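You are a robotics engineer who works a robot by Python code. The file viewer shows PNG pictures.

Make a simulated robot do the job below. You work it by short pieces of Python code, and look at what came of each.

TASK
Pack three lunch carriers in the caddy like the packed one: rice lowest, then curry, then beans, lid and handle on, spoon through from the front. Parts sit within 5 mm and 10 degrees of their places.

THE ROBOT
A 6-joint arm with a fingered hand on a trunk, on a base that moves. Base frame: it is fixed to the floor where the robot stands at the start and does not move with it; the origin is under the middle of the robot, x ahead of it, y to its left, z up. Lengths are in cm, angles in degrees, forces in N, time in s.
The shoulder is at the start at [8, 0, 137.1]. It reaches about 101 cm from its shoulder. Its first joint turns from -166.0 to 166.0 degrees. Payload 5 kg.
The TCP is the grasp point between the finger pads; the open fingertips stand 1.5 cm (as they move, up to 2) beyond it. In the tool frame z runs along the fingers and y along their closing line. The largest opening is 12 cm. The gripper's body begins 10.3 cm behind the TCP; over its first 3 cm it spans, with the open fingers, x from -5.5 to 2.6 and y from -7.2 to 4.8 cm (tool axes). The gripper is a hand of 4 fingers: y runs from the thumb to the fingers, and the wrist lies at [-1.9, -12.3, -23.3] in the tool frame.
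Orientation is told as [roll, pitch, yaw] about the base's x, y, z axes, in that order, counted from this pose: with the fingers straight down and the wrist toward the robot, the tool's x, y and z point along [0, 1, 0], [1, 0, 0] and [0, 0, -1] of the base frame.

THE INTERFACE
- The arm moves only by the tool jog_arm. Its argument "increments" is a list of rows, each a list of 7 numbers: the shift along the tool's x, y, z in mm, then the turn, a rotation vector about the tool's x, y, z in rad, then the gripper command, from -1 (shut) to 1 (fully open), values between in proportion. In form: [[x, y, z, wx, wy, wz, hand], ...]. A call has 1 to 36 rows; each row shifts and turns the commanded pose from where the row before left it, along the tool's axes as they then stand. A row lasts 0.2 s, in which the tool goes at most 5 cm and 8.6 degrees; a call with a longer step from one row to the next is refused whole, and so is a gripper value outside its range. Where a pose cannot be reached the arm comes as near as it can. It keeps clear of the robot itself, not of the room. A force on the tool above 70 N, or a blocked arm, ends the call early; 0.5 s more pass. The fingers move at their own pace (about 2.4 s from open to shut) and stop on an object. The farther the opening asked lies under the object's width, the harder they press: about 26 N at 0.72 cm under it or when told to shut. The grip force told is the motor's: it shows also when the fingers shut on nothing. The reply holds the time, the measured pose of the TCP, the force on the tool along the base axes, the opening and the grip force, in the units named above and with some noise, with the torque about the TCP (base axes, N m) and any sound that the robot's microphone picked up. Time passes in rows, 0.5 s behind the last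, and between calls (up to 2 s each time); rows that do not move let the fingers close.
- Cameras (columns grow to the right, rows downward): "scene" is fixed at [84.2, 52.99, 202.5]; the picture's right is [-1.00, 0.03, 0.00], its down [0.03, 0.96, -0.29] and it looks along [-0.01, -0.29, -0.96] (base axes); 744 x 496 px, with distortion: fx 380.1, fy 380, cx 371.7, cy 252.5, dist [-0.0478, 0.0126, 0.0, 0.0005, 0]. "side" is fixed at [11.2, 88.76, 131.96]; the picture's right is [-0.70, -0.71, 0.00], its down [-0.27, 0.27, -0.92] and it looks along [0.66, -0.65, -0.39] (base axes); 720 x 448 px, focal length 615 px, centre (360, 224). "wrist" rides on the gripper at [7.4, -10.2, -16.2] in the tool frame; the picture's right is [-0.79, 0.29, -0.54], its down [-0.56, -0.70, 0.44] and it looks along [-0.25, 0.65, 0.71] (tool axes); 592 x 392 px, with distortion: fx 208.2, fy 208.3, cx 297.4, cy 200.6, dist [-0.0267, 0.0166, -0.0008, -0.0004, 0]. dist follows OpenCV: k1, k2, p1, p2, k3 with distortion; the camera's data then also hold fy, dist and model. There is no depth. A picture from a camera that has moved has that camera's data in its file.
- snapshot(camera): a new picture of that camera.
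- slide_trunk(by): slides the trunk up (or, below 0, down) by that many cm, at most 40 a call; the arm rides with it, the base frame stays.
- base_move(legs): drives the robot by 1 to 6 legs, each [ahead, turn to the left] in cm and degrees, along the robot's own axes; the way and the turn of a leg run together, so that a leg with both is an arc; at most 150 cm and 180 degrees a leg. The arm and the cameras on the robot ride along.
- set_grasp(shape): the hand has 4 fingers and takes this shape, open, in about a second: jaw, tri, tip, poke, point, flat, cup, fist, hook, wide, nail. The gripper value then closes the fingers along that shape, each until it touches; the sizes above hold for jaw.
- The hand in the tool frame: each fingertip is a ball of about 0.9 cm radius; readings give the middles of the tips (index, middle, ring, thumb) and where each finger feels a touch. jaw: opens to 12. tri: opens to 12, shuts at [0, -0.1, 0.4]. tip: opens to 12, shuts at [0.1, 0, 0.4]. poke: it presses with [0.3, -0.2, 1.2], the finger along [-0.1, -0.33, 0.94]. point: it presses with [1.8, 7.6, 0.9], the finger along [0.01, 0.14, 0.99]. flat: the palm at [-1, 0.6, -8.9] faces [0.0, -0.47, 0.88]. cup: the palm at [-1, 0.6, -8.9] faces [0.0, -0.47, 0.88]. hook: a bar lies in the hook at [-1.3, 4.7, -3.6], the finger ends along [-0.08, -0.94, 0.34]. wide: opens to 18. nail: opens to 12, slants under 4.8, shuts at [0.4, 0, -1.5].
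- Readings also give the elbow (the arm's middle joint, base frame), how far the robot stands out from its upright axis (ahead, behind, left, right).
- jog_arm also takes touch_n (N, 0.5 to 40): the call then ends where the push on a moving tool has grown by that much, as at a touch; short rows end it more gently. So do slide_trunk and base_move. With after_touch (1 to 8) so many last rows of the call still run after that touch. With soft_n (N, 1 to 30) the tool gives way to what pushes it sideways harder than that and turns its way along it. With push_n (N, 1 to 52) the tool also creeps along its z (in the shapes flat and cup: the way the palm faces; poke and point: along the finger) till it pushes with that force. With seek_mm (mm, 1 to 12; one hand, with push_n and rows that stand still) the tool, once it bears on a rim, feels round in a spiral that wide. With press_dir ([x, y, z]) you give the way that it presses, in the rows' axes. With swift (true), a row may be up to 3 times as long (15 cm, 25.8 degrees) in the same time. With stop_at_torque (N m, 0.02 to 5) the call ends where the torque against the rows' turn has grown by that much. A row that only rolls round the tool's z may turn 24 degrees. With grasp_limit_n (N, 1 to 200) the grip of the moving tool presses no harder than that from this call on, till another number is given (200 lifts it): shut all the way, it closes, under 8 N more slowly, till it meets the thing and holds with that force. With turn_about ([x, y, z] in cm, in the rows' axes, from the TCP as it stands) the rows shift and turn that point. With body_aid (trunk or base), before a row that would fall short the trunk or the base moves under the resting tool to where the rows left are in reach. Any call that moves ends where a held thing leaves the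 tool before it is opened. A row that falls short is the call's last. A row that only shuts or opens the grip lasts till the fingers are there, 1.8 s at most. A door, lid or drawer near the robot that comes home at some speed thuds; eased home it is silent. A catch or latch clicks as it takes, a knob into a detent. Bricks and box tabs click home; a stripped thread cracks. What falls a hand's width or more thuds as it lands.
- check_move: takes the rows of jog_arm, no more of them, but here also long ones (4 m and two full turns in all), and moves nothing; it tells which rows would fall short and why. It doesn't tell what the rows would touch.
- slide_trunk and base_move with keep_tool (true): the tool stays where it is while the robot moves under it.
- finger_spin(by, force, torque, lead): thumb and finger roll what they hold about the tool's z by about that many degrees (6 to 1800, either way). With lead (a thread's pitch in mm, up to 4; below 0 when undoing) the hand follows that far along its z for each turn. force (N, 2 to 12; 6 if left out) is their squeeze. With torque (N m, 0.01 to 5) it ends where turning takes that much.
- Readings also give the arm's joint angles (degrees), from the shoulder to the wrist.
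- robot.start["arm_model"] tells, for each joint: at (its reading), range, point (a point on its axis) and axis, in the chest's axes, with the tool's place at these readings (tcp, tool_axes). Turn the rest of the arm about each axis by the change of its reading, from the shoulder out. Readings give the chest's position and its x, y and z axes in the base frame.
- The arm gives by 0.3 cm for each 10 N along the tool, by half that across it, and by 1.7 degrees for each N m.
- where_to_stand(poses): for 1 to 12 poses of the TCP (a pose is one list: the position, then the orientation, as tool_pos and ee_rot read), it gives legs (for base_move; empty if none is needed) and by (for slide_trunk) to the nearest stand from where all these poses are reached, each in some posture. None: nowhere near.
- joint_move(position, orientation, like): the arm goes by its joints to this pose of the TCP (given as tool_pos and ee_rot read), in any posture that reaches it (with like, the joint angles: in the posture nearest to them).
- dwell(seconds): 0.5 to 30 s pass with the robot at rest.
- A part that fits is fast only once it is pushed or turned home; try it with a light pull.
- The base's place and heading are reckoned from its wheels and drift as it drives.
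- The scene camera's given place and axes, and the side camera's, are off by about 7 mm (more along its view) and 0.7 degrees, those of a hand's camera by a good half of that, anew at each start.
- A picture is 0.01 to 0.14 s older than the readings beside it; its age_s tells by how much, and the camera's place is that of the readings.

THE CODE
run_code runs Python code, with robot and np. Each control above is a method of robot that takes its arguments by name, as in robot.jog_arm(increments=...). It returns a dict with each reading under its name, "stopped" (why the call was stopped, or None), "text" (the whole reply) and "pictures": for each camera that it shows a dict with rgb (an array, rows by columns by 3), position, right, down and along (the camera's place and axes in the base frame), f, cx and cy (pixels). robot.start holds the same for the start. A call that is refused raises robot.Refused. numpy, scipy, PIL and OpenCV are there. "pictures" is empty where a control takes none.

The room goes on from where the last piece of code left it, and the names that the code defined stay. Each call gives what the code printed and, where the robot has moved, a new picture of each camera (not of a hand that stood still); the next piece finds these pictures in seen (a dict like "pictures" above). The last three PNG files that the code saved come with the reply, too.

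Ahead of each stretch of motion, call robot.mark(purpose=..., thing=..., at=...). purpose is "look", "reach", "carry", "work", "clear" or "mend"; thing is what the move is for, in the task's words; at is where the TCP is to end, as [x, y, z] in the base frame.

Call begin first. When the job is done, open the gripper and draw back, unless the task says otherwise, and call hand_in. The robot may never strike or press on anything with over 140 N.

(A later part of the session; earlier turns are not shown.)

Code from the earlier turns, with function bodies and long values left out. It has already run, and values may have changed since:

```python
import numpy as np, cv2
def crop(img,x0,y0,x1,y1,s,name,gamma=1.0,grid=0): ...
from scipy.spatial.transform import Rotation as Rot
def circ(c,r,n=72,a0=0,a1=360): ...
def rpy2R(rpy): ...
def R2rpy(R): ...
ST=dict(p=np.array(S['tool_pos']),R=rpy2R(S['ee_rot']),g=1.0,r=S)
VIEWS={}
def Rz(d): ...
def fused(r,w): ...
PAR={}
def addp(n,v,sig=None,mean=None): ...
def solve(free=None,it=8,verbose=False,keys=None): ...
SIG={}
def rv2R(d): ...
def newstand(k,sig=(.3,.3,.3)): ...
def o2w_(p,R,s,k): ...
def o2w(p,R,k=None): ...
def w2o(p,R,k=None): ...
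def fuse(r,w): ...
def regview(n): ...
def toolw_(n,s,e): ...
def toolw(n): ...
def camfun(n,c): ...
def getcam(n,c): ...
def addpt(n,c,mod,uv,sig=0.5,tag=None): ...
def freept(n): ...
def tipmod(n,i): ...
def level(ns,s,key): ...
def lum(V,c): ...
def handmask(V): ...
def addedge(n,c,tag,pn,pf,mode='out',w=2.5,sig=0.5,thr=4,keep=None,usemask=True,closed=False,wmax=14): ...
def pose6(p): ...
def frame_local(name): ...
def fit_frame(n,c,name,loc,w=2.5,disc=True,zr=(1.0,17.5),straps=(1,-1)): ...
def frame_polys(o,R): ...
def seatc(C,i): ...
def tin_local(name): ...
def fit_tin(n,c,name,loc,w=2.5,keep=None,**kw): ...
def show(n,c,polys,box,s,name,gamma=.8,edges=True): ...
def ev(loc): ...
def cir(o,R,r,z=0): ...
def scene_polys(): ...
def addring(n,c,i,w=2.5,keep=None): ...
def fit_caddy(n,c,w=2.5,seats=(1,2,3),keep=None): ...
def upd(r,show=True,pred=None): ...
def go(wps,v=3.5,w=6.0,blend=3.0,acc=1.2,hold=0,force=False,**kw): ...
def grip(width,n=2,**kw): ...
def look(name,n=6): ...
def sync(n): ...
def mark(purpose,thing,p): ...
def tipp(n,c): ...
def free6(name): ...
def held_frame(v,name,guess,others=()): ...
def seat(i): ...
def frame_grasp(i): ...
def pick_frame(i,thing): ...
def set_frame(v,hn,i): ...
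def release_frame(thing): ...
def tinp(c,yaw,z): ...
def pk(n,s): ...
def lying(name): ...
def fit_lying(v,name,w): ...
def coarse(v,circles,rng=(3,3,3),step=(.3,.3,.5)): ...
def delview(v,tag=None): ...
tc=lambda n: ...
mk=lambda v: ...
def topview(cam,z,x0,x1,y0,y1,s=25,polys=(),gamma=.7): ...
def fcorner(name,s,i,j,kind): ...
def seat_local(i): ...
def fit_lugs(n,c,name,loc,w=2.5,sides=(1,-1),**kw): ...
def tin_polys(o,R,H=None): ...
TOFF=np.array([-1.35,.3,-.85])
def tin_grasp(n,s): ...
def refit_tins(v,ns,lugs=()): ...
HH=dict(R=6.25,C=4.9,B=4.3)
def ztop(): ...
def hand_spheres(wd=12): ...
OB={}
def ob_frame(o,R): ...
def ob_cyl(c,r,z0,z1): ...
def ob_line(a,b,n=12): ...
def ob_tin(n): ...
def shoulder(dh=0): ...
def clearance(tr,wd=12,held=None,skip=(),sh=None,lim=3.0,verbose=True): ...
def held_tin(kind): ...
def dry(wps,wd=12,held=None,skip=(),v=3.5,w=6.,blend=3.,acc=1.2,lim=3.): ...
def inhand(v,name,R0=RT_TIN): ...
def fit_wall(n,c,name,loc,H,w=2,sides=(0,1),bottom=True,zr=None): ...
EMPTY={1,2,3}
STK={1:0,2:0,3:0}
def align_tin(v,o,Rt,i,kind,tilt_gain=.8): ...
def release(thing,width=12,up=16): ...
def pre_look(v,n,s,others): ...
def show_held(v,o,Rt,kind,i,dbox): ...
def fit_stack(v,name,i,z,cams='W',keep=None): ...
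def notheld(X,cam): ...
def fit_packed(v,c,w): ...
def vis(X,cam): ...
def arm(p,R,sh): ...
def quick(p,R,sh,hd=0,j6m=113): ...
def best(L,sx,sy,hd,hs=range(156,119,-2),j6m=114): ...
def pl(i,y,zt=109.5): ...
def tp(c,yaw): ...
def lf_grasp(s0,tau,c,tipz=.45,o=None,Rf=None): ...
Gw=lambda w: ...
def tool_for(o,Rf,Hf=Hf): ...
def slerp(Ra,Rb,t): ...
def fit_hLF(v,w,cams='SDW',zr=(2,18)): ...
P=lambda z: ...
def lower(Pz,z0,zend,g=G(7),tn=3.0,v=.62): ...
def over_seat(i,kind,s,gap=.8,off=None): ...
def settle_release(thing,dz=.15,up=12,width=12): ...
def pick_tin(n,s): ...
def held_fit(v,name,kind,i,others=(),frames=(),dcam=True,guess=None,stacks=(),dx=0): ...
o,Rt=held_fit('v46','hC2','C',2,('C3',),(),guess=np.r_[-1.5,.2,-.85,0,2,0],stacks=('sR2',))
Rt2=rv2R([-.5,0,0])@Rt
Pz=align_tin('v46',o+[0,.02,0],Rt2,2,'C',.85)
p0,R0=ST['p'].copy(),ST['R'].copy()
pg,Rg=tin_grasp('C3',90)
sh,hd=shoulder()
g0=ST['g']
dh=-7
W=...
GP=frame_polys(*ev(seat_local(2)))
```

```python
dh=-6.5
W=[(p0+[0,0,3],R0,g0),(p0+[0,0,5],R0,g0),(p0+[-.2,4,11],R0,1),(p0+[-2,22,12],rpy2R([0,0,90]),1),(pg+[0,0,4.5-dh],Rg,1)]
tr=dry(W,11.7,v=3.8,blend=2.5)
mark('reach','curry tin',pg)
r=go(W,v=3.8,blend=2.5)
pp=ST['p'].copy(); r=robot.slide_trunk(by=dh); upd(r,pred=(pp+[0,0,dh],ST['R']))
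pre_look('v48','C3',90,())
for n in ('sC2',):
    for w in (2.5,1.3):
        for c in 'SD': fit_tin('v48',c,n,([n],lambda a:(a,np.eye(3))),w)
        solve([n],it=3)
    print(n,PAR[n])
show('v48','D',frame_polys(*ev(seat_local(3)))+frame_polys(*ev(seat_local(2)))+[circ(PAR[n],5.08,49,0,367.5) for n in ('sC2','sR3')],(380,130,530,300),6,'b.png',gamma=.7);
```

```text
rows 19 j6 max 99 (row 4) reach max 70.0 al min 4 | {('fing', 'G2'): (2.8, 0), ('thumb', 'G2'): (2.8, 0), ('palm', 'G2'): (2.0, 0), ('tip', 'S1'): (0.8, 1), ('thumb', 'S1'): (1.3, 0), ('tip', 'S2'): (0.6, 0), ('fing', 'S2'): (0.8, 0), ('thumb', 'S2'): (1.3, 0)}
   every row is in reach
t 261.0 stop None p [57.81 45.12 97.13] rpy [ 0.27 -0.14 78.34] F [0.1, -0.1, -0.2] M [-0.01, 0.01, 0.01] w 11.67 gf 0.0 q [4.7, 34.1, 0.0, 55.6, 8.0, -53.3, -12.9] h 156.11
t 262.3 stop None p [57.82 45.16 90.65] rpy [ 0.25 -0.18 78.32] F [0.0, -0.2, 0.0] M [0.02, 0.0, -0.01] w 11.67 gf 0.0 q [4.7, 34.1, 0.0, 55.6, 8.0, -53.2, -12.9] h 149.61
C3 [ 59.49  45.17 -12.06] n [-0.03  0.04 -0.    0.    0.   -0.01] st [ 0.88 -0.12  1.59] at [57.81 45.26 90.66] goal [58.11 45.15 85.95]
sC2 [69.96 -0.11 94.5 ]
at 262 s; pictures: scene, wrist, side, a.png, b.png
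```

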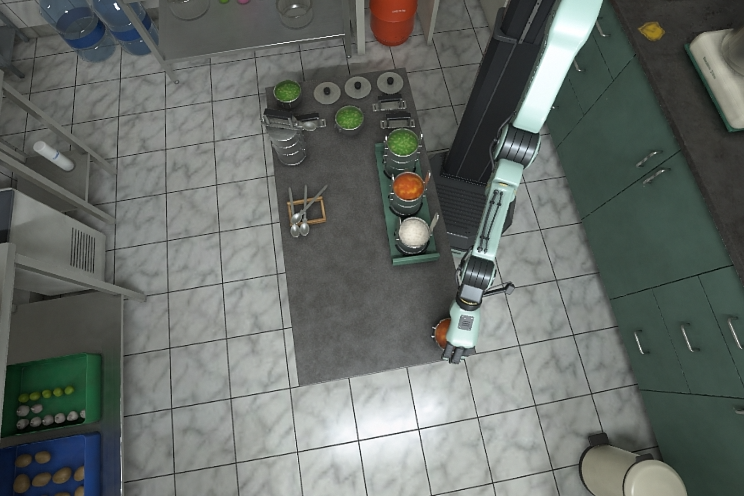

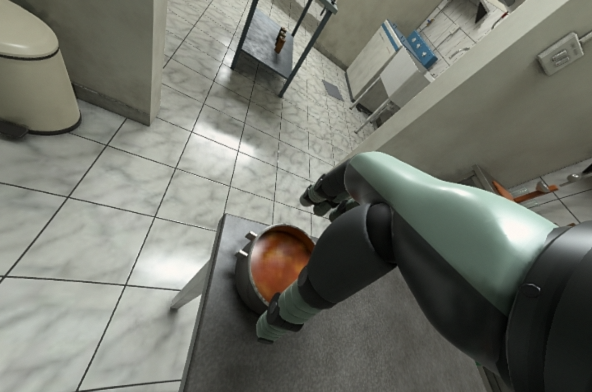

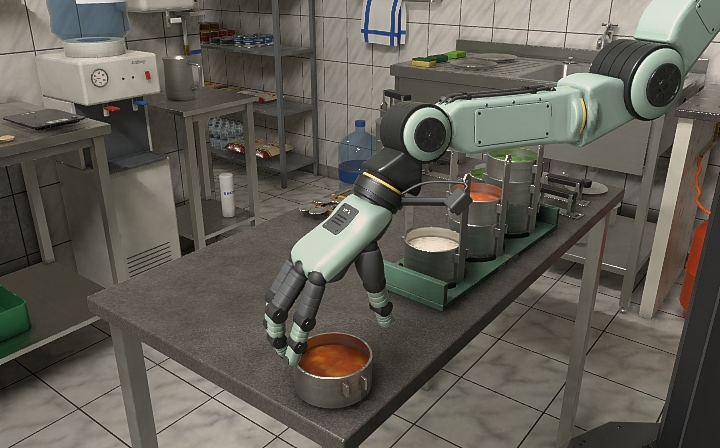

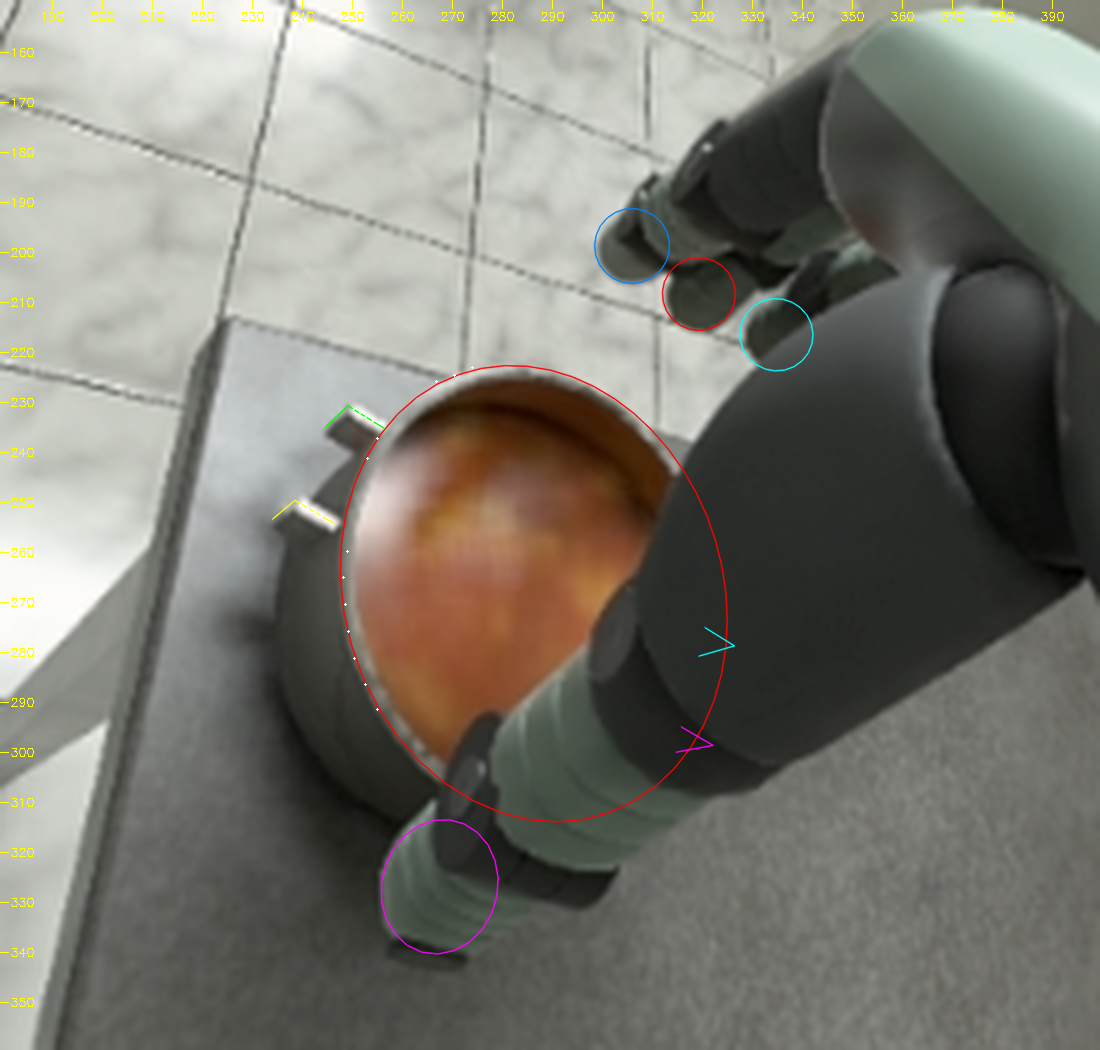

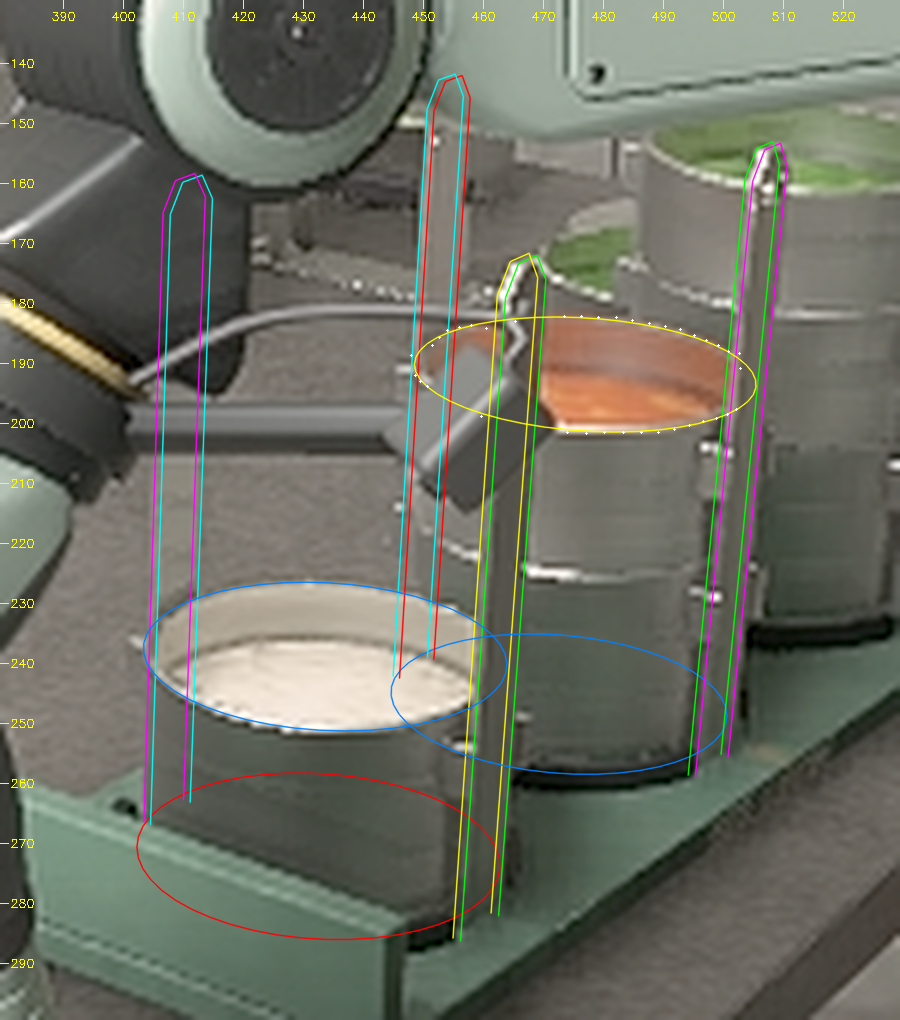

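```python
pick_tin('C3',90)
def toff():
    t=ST['r']['text']; T=eval(t.split('touch: ')[1].split('\n')[0].replace('-,','None,').replace('-]','None]')); return (T[1][1]+T[3][1])/2-.08
yo=toff(); print(yo)
ps,Rs=over_seat(3,'C',90,off=[-1.5,yo,-.8])
mark('carry','curry tin',np.r_[ps[:2],93.7])
pp=ST['p'].copy(); r=robot.slide_trunk(by=6.3); upd(r,pred=(pp+[0,0,6.3],ST['R'])); p0=ST['p'].copy()
W=[(p0+[3,-8,11],slerp(ST['R'],Rs,.4),None),(ps+[-1.5,11,1.8],Rs,None),(ps+[0,0,1.0],Rs,None),(ps,Rs,None)]
tr=dry(W,10,held_tin('C'),v=3,acc=.5,blend=2.5)
```

```text
t 264.8 stop None p [58.26 44.89 85.84] rpy [ 0.18  0.39 77.87] F [-0.2, -0.2, -1.1] M [0.02, -0.01, 0.02] w 11.67 gf 0.1 q [5.0, 36.5, 0.0, 43.1, 8.9, -43.8, -14.5] h 149.61
t 266.4 stop None p [58.27 44.9  85.85] rpy [ 0.19  0.31 77.84] F [-1.1, 0.1, 1.0] M [0.08, -0.02, -0.02] w 9.84 gf 13.7 q [5.0, 36.4, 0.0, 43.2, 9.0, -43.6, -14.6] h 149.61
    mean force: [0.16, 0.18, 0.23] | touch: [[0.63, 4.61, 0.54], [-1.34, 4.94, 0.49], [-3.42, 4.46, 0.11], [-0.12, -4.89, -0.09]]
   tips [[0.79, 5.25, 0.57], [-1.4, 5.64, 0.49], [-3.65, 5.23, 0.06], [0.04, -5.63, 0.54]]
t 268.2 stop None p [58.28 44.89 85.84] rpy [ 0.21  0.35 77.82] F [-0.4, 0.1, 0.8] M [0.02, 0.06, -0.01] w 9.54 gf 26.2 q [5.0, 36.5, 0.0, 43.3, 9.0, -43.9, -14.5] h 149.45
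    mean force: [0.11, 0.28, 0.05] | touch: [[0.72, 4.49, 0.45], [-1.38, 4.92, 0.53], [-3.41, 4.36, 0.01], [-0.1, -4.99, 0.31]]
   tips [[0.81, 5.11, 0.52], [-1.46, 5.43, 0.47], [-3.7, 5.03, 0.07], [-0.07, -5.6, 0.31]]
-0.11500000000000014
t 269.6 stop None p [58.29 44.89 92.14] rpy [-0.03  0.25 77.79] F [0.1, 0.5, -2.6] M [-0.02, 0.03, 0.01] w 9.57 gf 25.9 q [4.9, 36.1, 0.0, 44.1, 8.3, -44.0, -14.1] h 155.78
    touch: [[0.77, 4.5, 0.56], [-1.33, 4.86, 0.49], [-3.41, 4.37, 0.0], [-0.13, -4.99, 0.3]]
rows 21 j6 max 100 (row 18) reach max 72.0 al min 16 | {('held', 'G3'): (1.0, 20)}
   every row is in reach
at 270 s; pictures: scene, wrist, side
```

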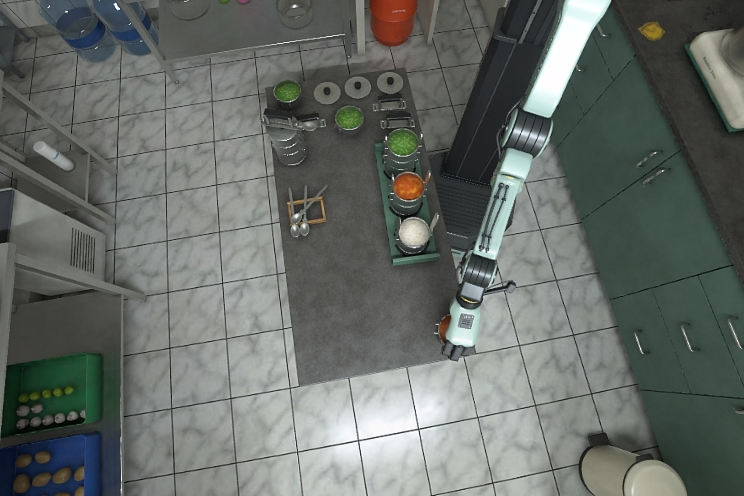

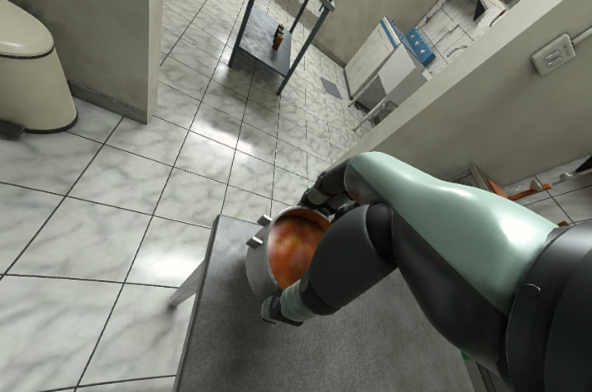

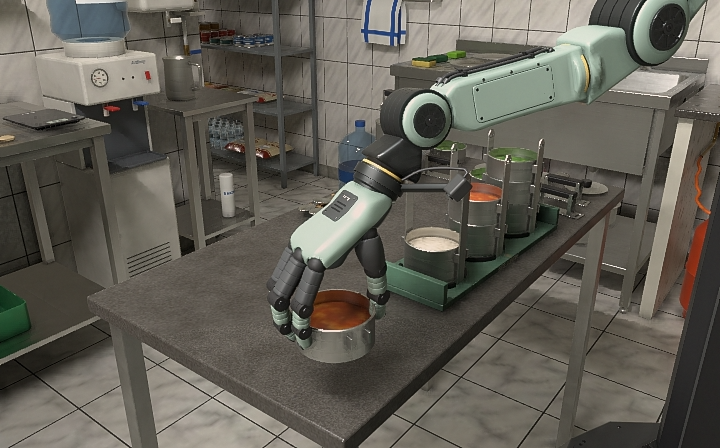

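```python
ps=ps+[0,0,.15]
W=[(p0+[3,-8,11],slerp(ST['R'],Rs,.4),None),(ps+[-1.5,11,1.8],Rs,None),(ps+[0,0,1.0],Rs,None),(ps,Rs,None)]
r=go(W,v=3,acc=.5,hold=2,blend=2.5)
look('v49')
o,Rt=held_fit('v49','hC3','C',3,(),(),guess=np.r_[-1.4,yo,-.85,0,1,0],stacks=('sR3',))
show_held('v49',o,Rt,'C',3,(385,95,495,200))
```

```text
t 274.2 stop None p [ 67.25  13.25 107.93] rpy [ 0.04  0.01 93.99] F [-0.1, 0.0, -3.0] M [0.01, 0.0, 0.01] w 9.64 gf 25.5 q [38.4, 11.1, 0.0, 110.7, 31.8, -99.4, -47.9] h 155.78
    mean force: [-0.25, 0.26, -2.72] | touch: [[0.55, 4.5, 0.48], [-1.17, 4.86, 0.54], [-3.4, 4.38, 0.06], [-0.12, -4.98, 0.28]]
in hand [-1.41 -0.08 -0.9  -0.    0.81 -0.76] [0.03 0.04 0.07 0.35 0.35 0.41] n [-0.   -0.    0.03 -0.04 -0.02 -0.03] st4 [ 0.87 -0.12  1.58]
rim [ 68.69  13.19 108.87] tilt/yaw [   0.06   -0.87 -175.34] bottom [ 68.61  13.18 103.77] frame [68.75 13.31  4.21]
at 274 s; pictures: scene, wrist, side, a.png, b.png
```

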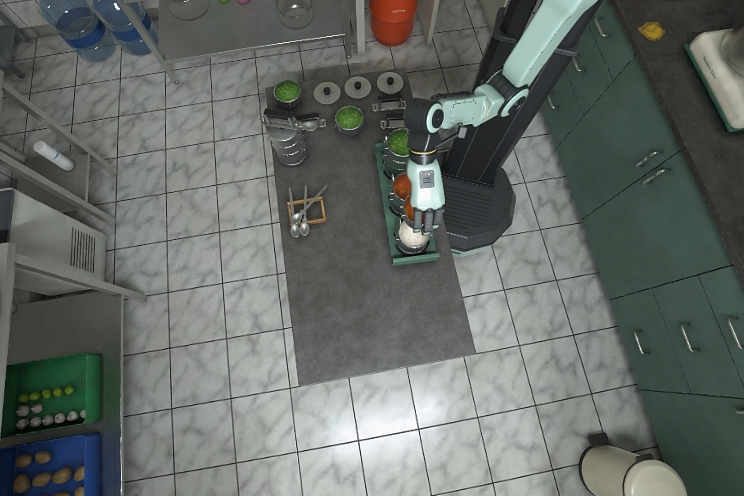

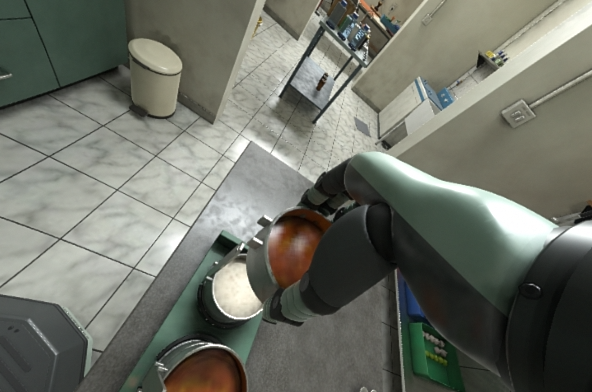

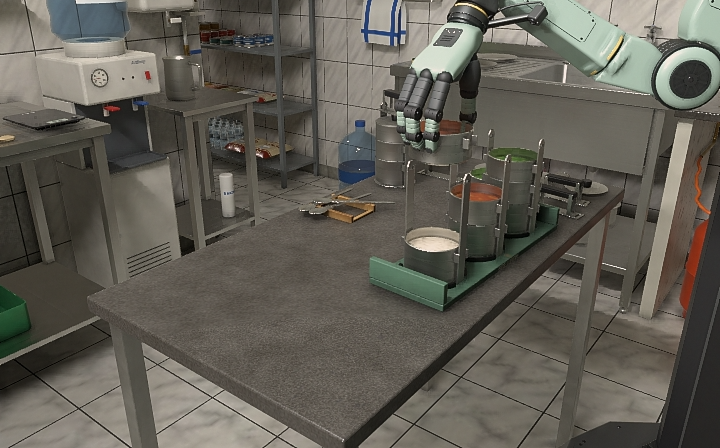

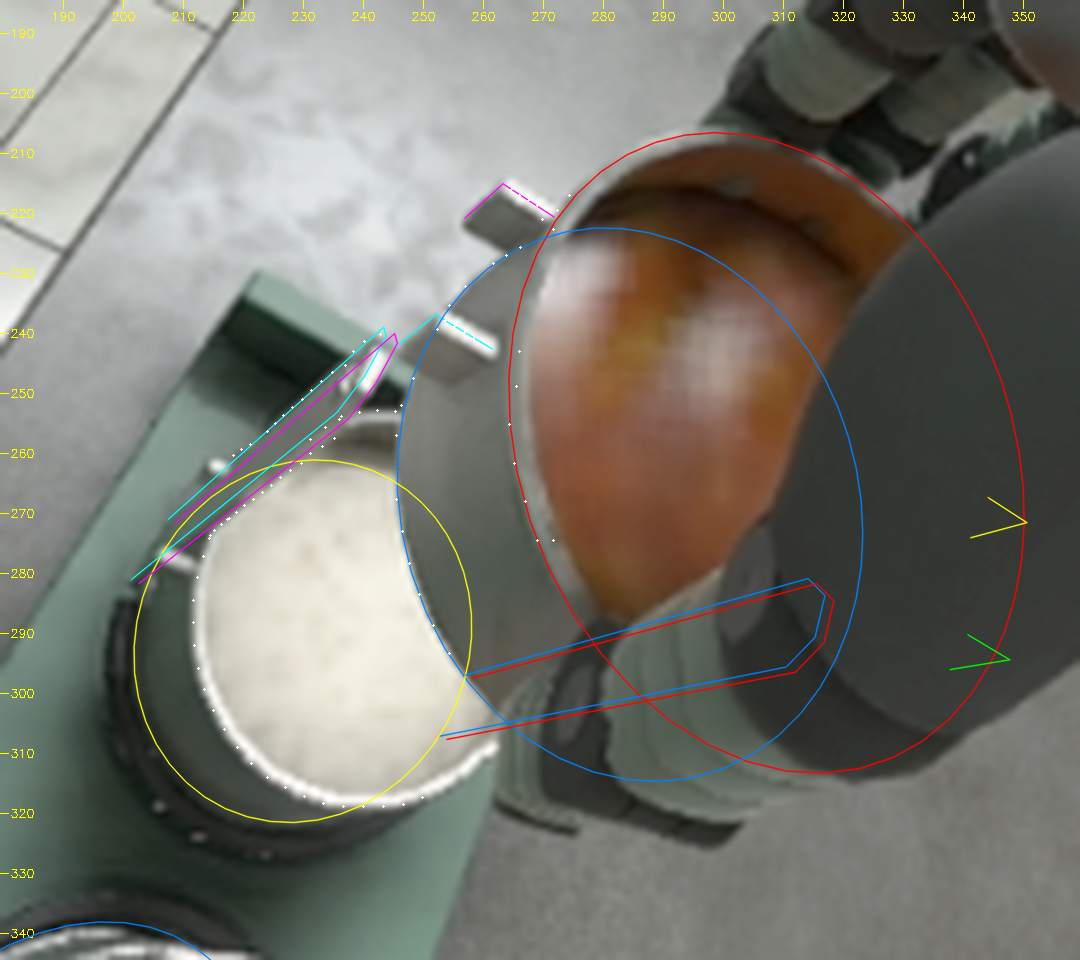

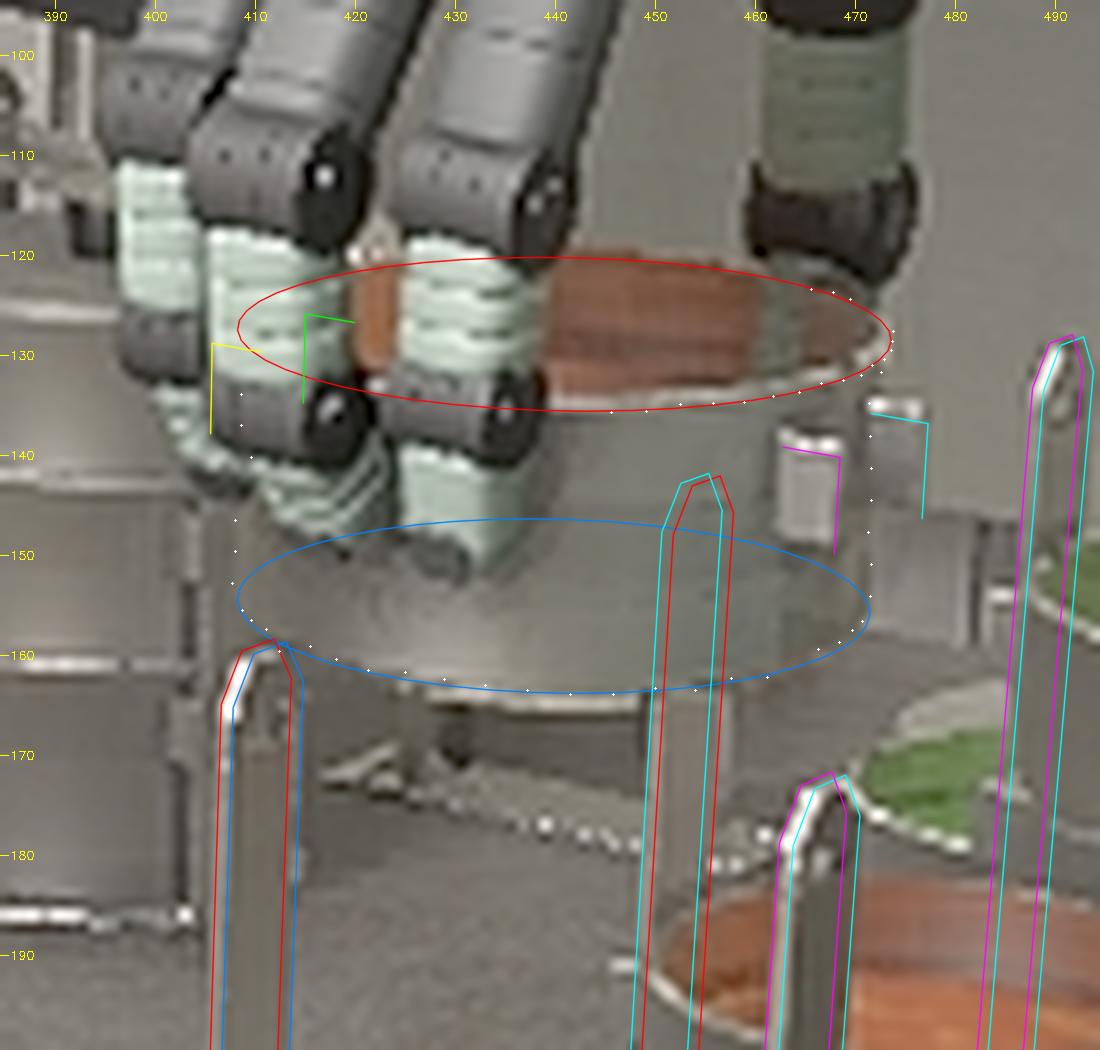

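```python
Pz=align_tin('v49',o-[.05,.02,0],Rt,3,'C',.85)
print(Pz(o[2])[0]-ST['p'],R2rpy(Pz(0)[1]))
clearance([Pz(z) for z in (94.3,96,100)],11.7,None,lim=2)
z=lower(Pz,o[2],93.75)
print(ST['r']['fingertips'])
```

```text
[ 0.13  0.16 -0.02] [-0.68  0.01 93.45]
rows 3 j6 max 86 (row 2) reach max 57.7 al min 12 | {('palm', 'G3'): (1.9, 0), ('tip', 'S2'): (1.0, 0), ('thumb', 'S2'): (1.6, 0)}
t 280.9 stop stopped in row 26: the force on the tool changed by as much as was asked; the commanded pose now lies on the row's line, as far along as the tool got p [67.35 13.47 93.42] rpy [-0.62 -0.15 93.53] F [-0.3, 0.5, -1.6] M [0.02, 0.06, 0.03] w 9.48 gf 26.1 q [37.9, 6.2, 0.0, 91.9, 31.4, -78.1, -59.9] h 155.78
    touch: [[0.57, 4.51, 0.53], [-1.35, 4.87, 0.4], [-3.37, 4.27, -0.06], [-0.06, -4.96, 0.34]] | stopped in row 26: the force on the tool changed by as much as was asked; the commanded pose now lies on the row's line, as far along as the tool got
rim z 94.33366048965307
[[0.72, 5.11, 0.49], [-1.51, 5.49, 0.35], [-3.7, 5.03, 0.07], [0.04, -5.66, 0.42]]
at 281 s; pictures: scene, wrist, side
```

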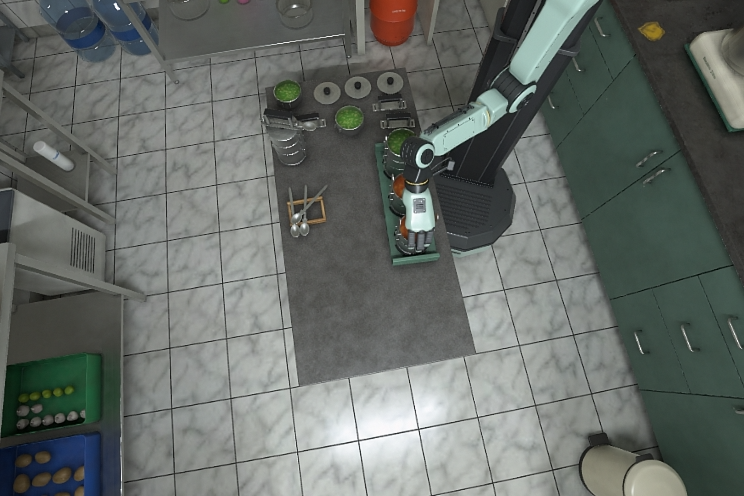

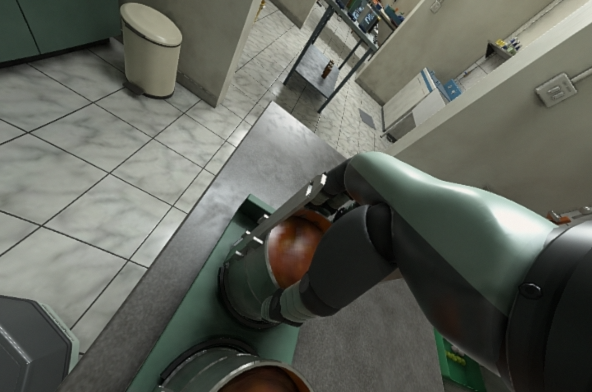

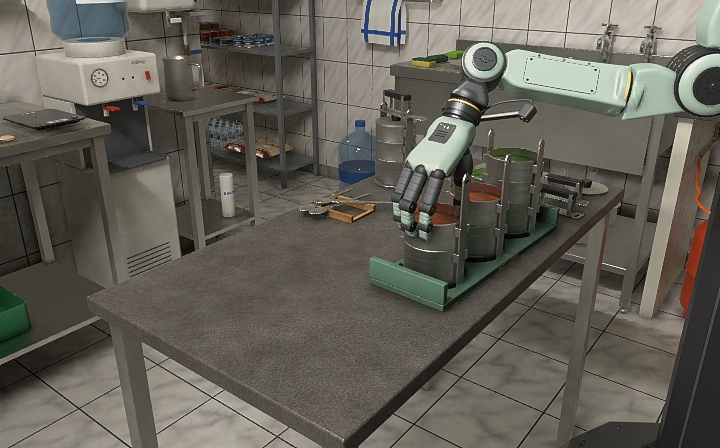

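```python
free=release('curry tin',11.9,12)
look('v50'); STK[3]=11.4
fit_stack('v50','sC3',3,94.4,'W',vis); OB['S3']=ob_cyl(PAR['G3'],5.1,83.5,94.45)
p0,R0=ST['p'].copy(),ST['R'].copy(); pg,Rg=tin_grasp('B2',-90); sh,hd=shoulder(); print(pg,R2rpy(Rg),quick(pg,Rg,sh,hd))
g0=ST['g']
W=[(p0+[0,0,4],R0,g0),(p0+[0,0,12.5],R0,1),([77,3,107],45,1),([85,-16,104],-15,1),(pg+[0,1,12],Rg,1),(pg+[0,0,4.5],Rg,1)]
tr=dry(W,12,v=4,w=8,blend=2.5)
clearance([(pg+[0,0,z],Rg) for z in (4.5,2,0)],12,None,('B2',),lim=4);
```

```text
t 286.7 stop None p [67.32 13.47 93.44] rpy [-0.67 -0.1  93.53] F [1.2, 0.6, -0.3] M [-0.01, -0.05, 0.03] w 11.32 gf 0.0 q [37.8, 6.2, 0.0, 91.9, 31.3, -78.1, -59.9] h 155.91
    mean force: [-0.05, 0.0, -0.09]
   tips [[0.63, 6.31, 0.52], [-1.55, 6.86, 0.48], [-3.62, 6.76, 0.06], [-0.02, -7.0, 0.26]]
   free True
sC3 [68.75 13.39 94.41] [0.09 0.13 0.23] frame [68.75 13.31  4.21]
[ 88.9  -31.06  85.33] [  0.     0.   -53.22] (np.float64(63.14848262719406), np.float64(16.926362830880528), np.float64(65.3633064593779), np.float64(116.78322492002579))
rows 27 j6 max 95 (row 4) reach max 62.2 al min 7 | {('thumb', 'G3'): (2.8, 0), ('palm', 'G3'): (2.4, 0), ('tip', 'S3'): (1.0, 0), ('fing', 'S3'): (1.3, 0), ('thumb', 'S3'): (0.8, 0), ('tip', 'S2'): (1.1, 0), ('thumb', 'S2'): (1.9, 0), ('tip', 'G3'): (2.7, 7), ('tip', 'G1'): (0.8, 16), ('thumb', 'G1'): (2.8, 16), ('tip', 'B2'): (2.7, 26)}
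   every row is in reach
rows 3 j6 max 70 (row 0) reach max 65.4 al min 16 | {('tip', 'table'): (2.0, 2), ('fing', 'table'): (3.7, 2)}
at 287 s; pictures: scene, wrist, side
```

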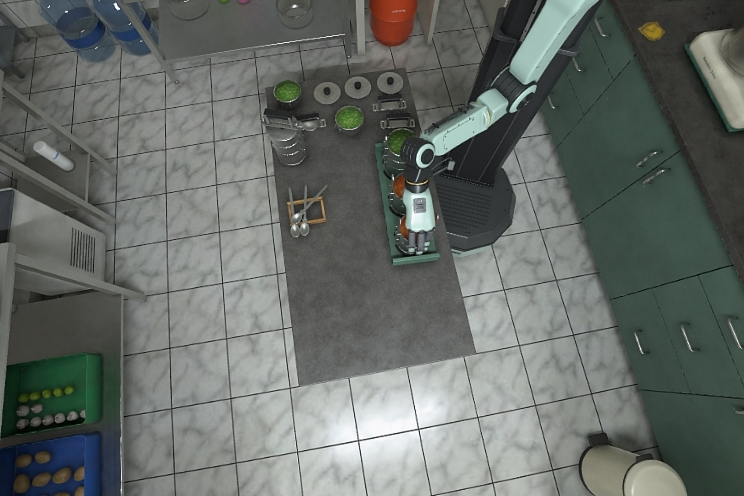

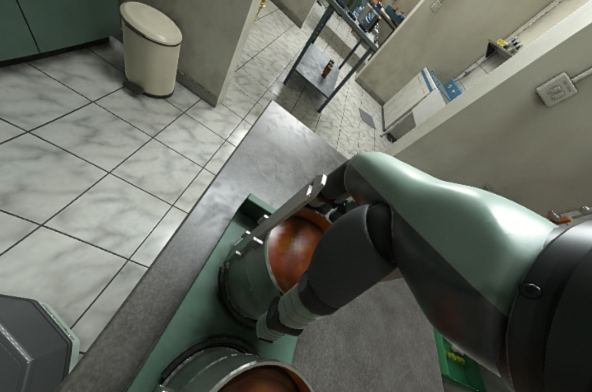

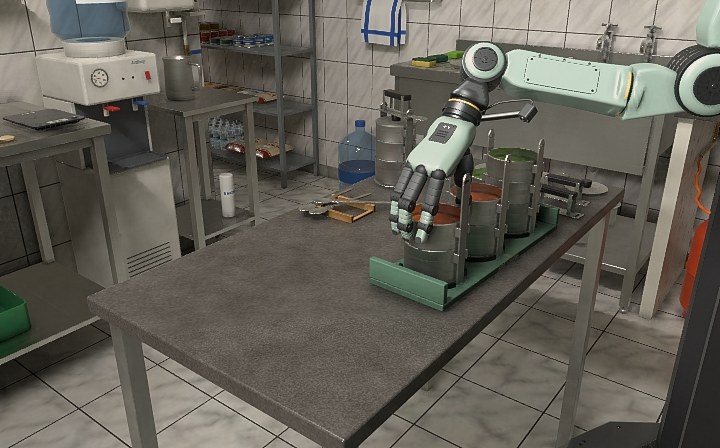

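```python
W=[(p0+[0,0,4],R0,1),(p0+[0,0,13],R0,1),([77,3,107.5],45,1),([86,-17,107],-18,1),(pg+[0,1,12],Rg,1),(pg+[0,0,4.5],Rg,1)]
tr=dry(W,12,v=4,w=8,blend=2.5)
mark('reach','beans tin',pg)
r=go(W,v=4,w=8,blend=2.5)
pre_look('v51','B2',-90,('B3',))
for n in ('sC3',):
    for w in (2.5,1.3):
        for c in 'SD': fit_tin('v51',c,n,([n],lambda a:(a,np.eye(3))),w)
        solve([n],it=3)
    print(n,PAR[n])
show('v51','W',tin_polys(*ev(tin_local('B3'))),(20,20,260,220),5,'b.png',gamma=.7);
```

```text
rows 27 j6 max 95 (row 4) reach max 62.2 al min 9 | {('thumb', 'G3'): (2.8, 0), ('palm', 'G3'): (2.4, 0), ('tip', 'S3'): (1.0, 0), ('fing', 'S3'): (1.3, 0), ('thumb', 'S3'): (0.8, 0), ('tip', 'S2'): (1.1, 0), ('thumb', 'S2'): (1.9, 0), ('tip', 'B2'): (2.7, 26)}
   every row is in reach
t 292.4 stop None p [ 88.91 -31.02  89.85] rpy [  0.12  -0.03 -53.12] F [-0.2, -0.2, -0.7] M [0.0, 0.03, 0.01] w 11.41 gf 0.0 q [71.9, 10.1, 0.0, 80.9, -31.1, -69.9, 59.3] h 155.91
B2 [ 87.97 -32.14  36.83] n [ 0.22  0.2  -0.08  0.03  0.01  0.02] st [ 0.89 -0.13  1.6 ] at [ 89.15 -30.78  89.78] goal [ 88.87 -31.09  85.33]
sC3 [68.71 13.42 94.45]
at 292 s; pictures: scene, wrist, side, a.png, b.png
```

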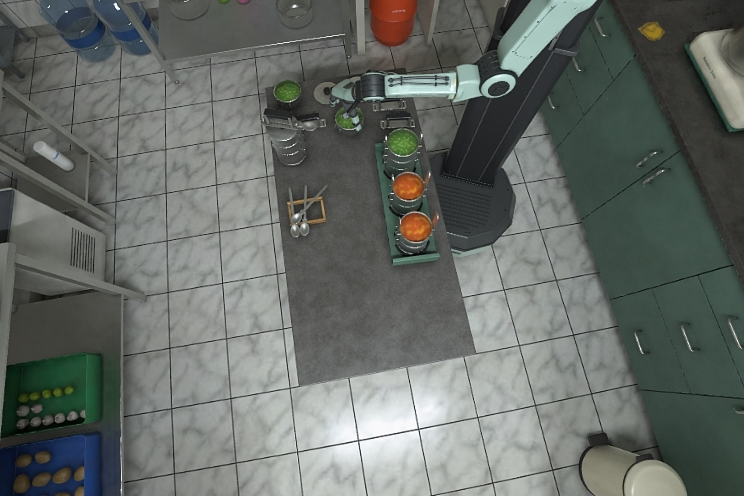

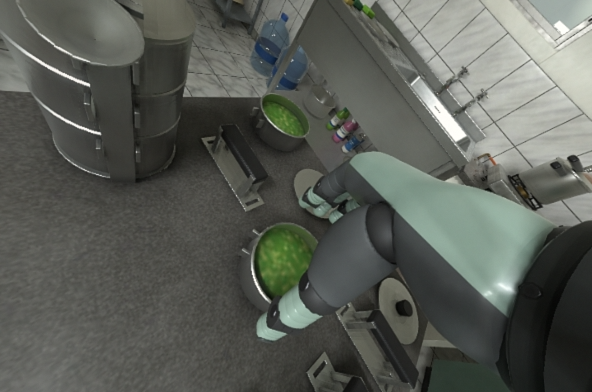

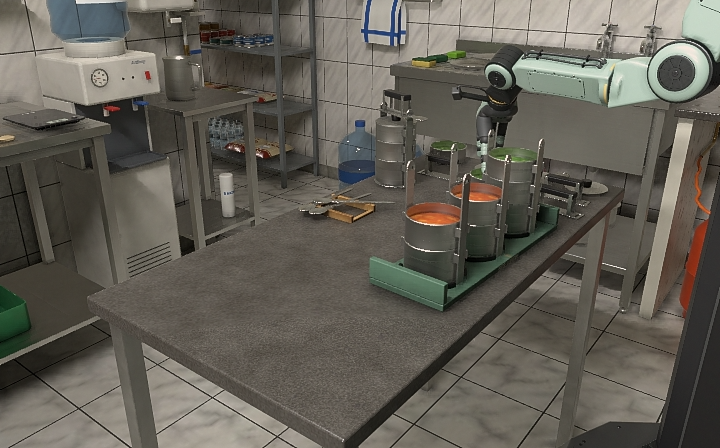

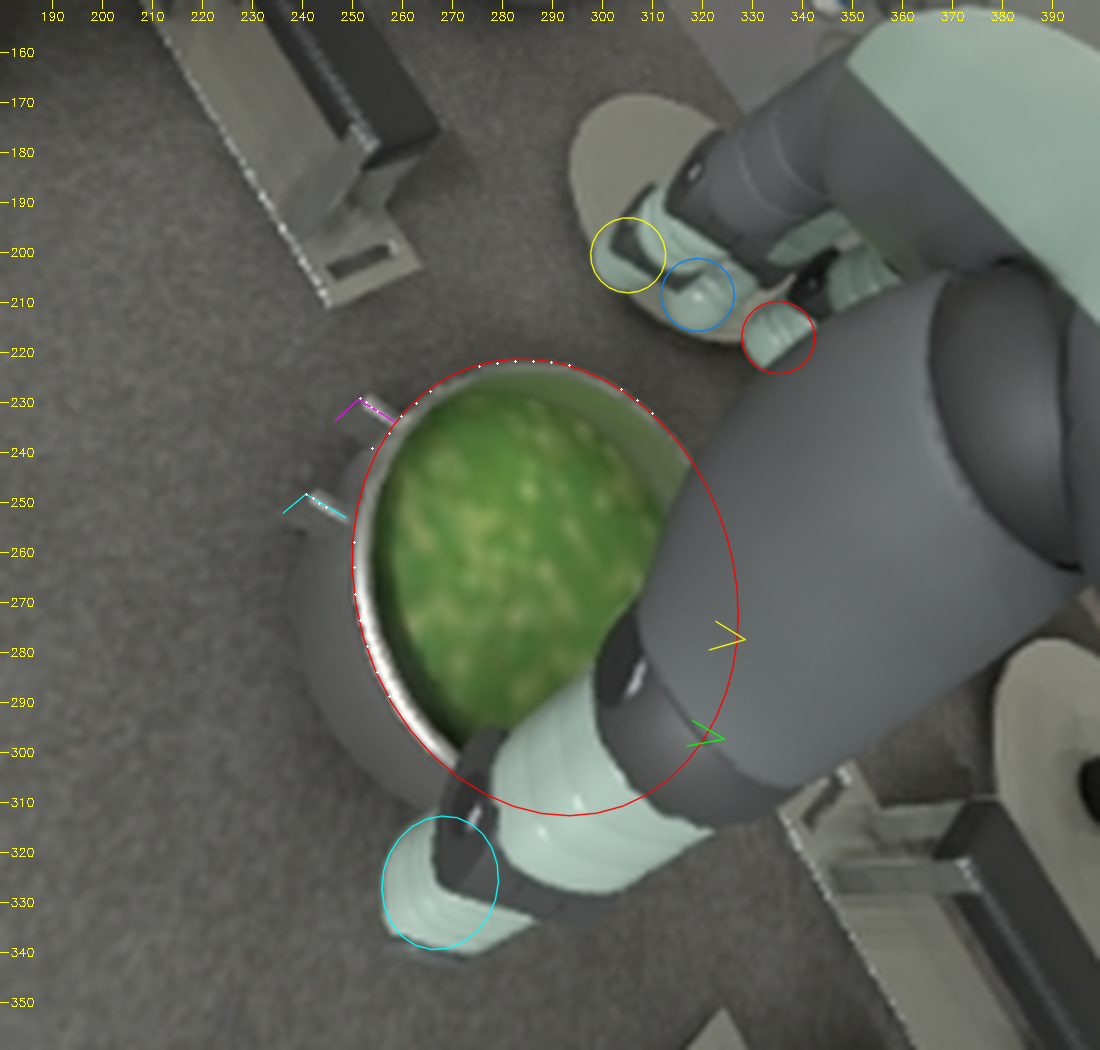

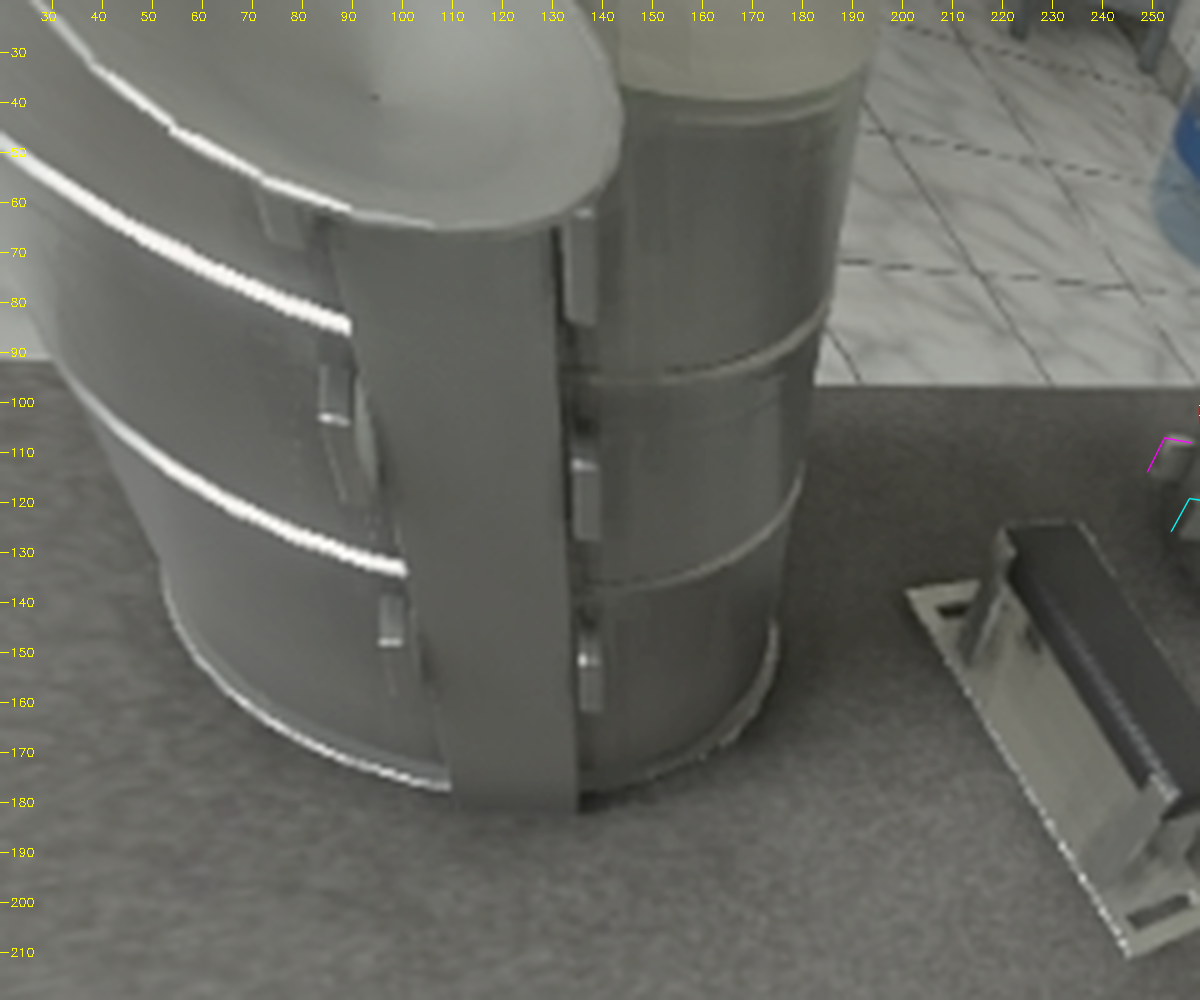

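```python
pick_tin('B2',-90)
look('v52')
yo=toff(); print(yo); HH['B']=4.5
ps,Rs=over_seat(2,'B',90,gap=.95,off=[-1.45,yo,-.8]); p0=ST['p'].copy(); print(ps)
W=[(p0+[0,0,5],None,None),(p0+[-1,4,15],-35,None),([85,-14,108.5],15,None),([77,-3,109.5],65,None),(ps+[0,0,1.5],Rs,None),(ps,Rs,None)]
tr=dry(W,10,held_tin('B'),v=3,w=7,acc=.5,blend=2.5)
clearance([(np.r_[ps[:2],z],Rs) for z in (97.6,100)],11.7,None,lim=3);
```

```text
t 294.6 stop None p [ 88.62 -31.29  85.4 ] rpy [ -0.21   0.23 -53.47] F [-1.0, 0.1, -1.1] M [0.02, 0.01, -0.02] w 11.41 gf 0.0 q [72.2, 11.2, 0.0, 71.9, -32.8, -63.7, 63.7] h 155.91
t 296.4 stop None p [ 88.6  -31.26  85.42] rpy [ -0.2    0.34 -53.48] F [0.7, -0.5, 1.5] M [0.06, 0.08, -0.01] w 9.61 gf 25.7 q [72.2, 11.2, 0.0, 72.0, -32.6, -63.9, 63.6] h 155.91
    mean force: [0.2, 0.1, 0.3] | touch: [[0.74, 4.57, -1.13], [-1.4, 5.12, 0.59], -, [-0.11, -4.64, 0.48]]
   tips [[0.82, 5.64, 0.71], [-1.43, 5.69, 0.53], [-3.6, 5.6, 0.11], [0.04, -5.35, 0.42]]
0.1600000000000002
[ 68.51  -0.32 107.31]
rows 31 j6 max 109 (row 28) reach max 64.9 al min 10 | {('tip', 'table'): (2.4, 0), ('held', 'table'): (0.2, 0), ('held', 'G2'): (1.0, 30)}
   every row is in reach
rows 2 j6 max 98 (row 1) reach max 51.5 al min 6 | {('tip', 'S1'): (1.0, 0), ('thumb', 'S1'): (1.5, 0), ('tip', 'S3'): (2.3, 0), ('tip', 'S2'): (2.2, 0)}
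at 296 s; pictures: scene, wrist, side
```

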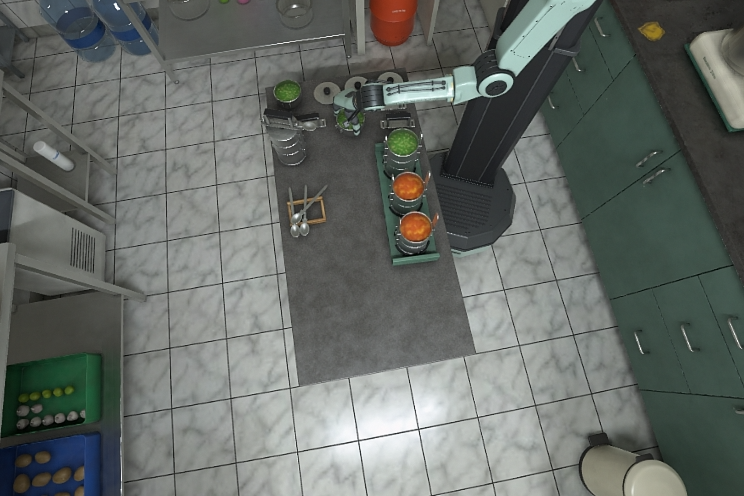

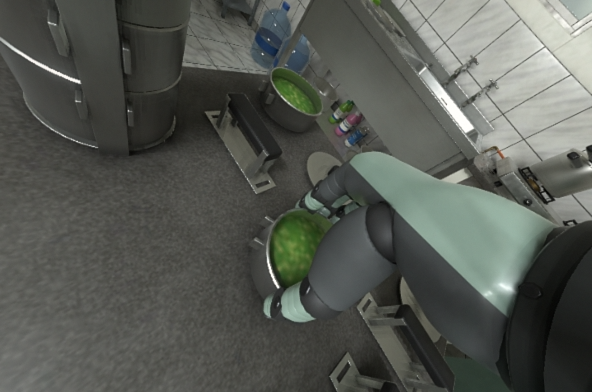

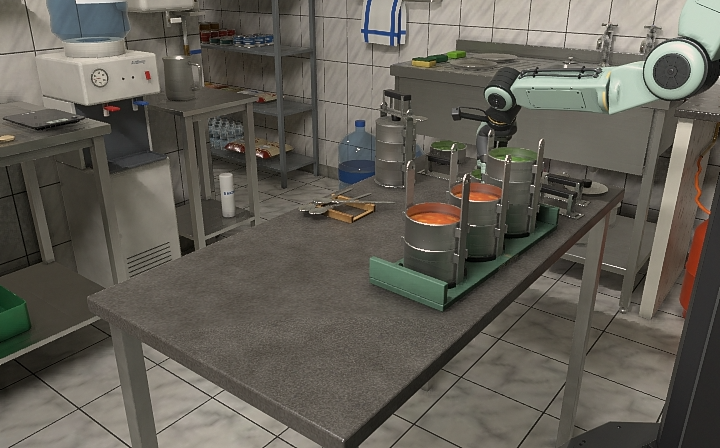

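```python
r=grip(7,3,grasp_limit_n=26)
a=crop(VIEWS['v52']['W'].img,230,180,370,340,7,'a.png',gamma=.7,grid=10)
```

```text
t 297.1 stop None p [ 88.58 -31.25  85.43] rpy [ -0.2    0.4  -53.49] F [-0.5, 0.6, 1.6] M [0.07, 0.05, -0.05] w 9.61 gf 25.6 q [72.2, 11.2, 0.0, 72.0, -32.6, -63.9, 63.6] h 155.91
    mean force: [-0.18, 0.15, 1.18] | touch: [[0.71, 4.46, -1.14], [-1.4, 5.1, 0.5], -, [-0.06, -4.73, 0.44]]
   tips [[0.82, 5.64, 0.71], [-1.43, 5.69, 0.53], [-3.6, 5.6, 0.11], [0.04, -5.35, 0.42]]
at 297 s; pictures: scene, wrist, side, a.png
```

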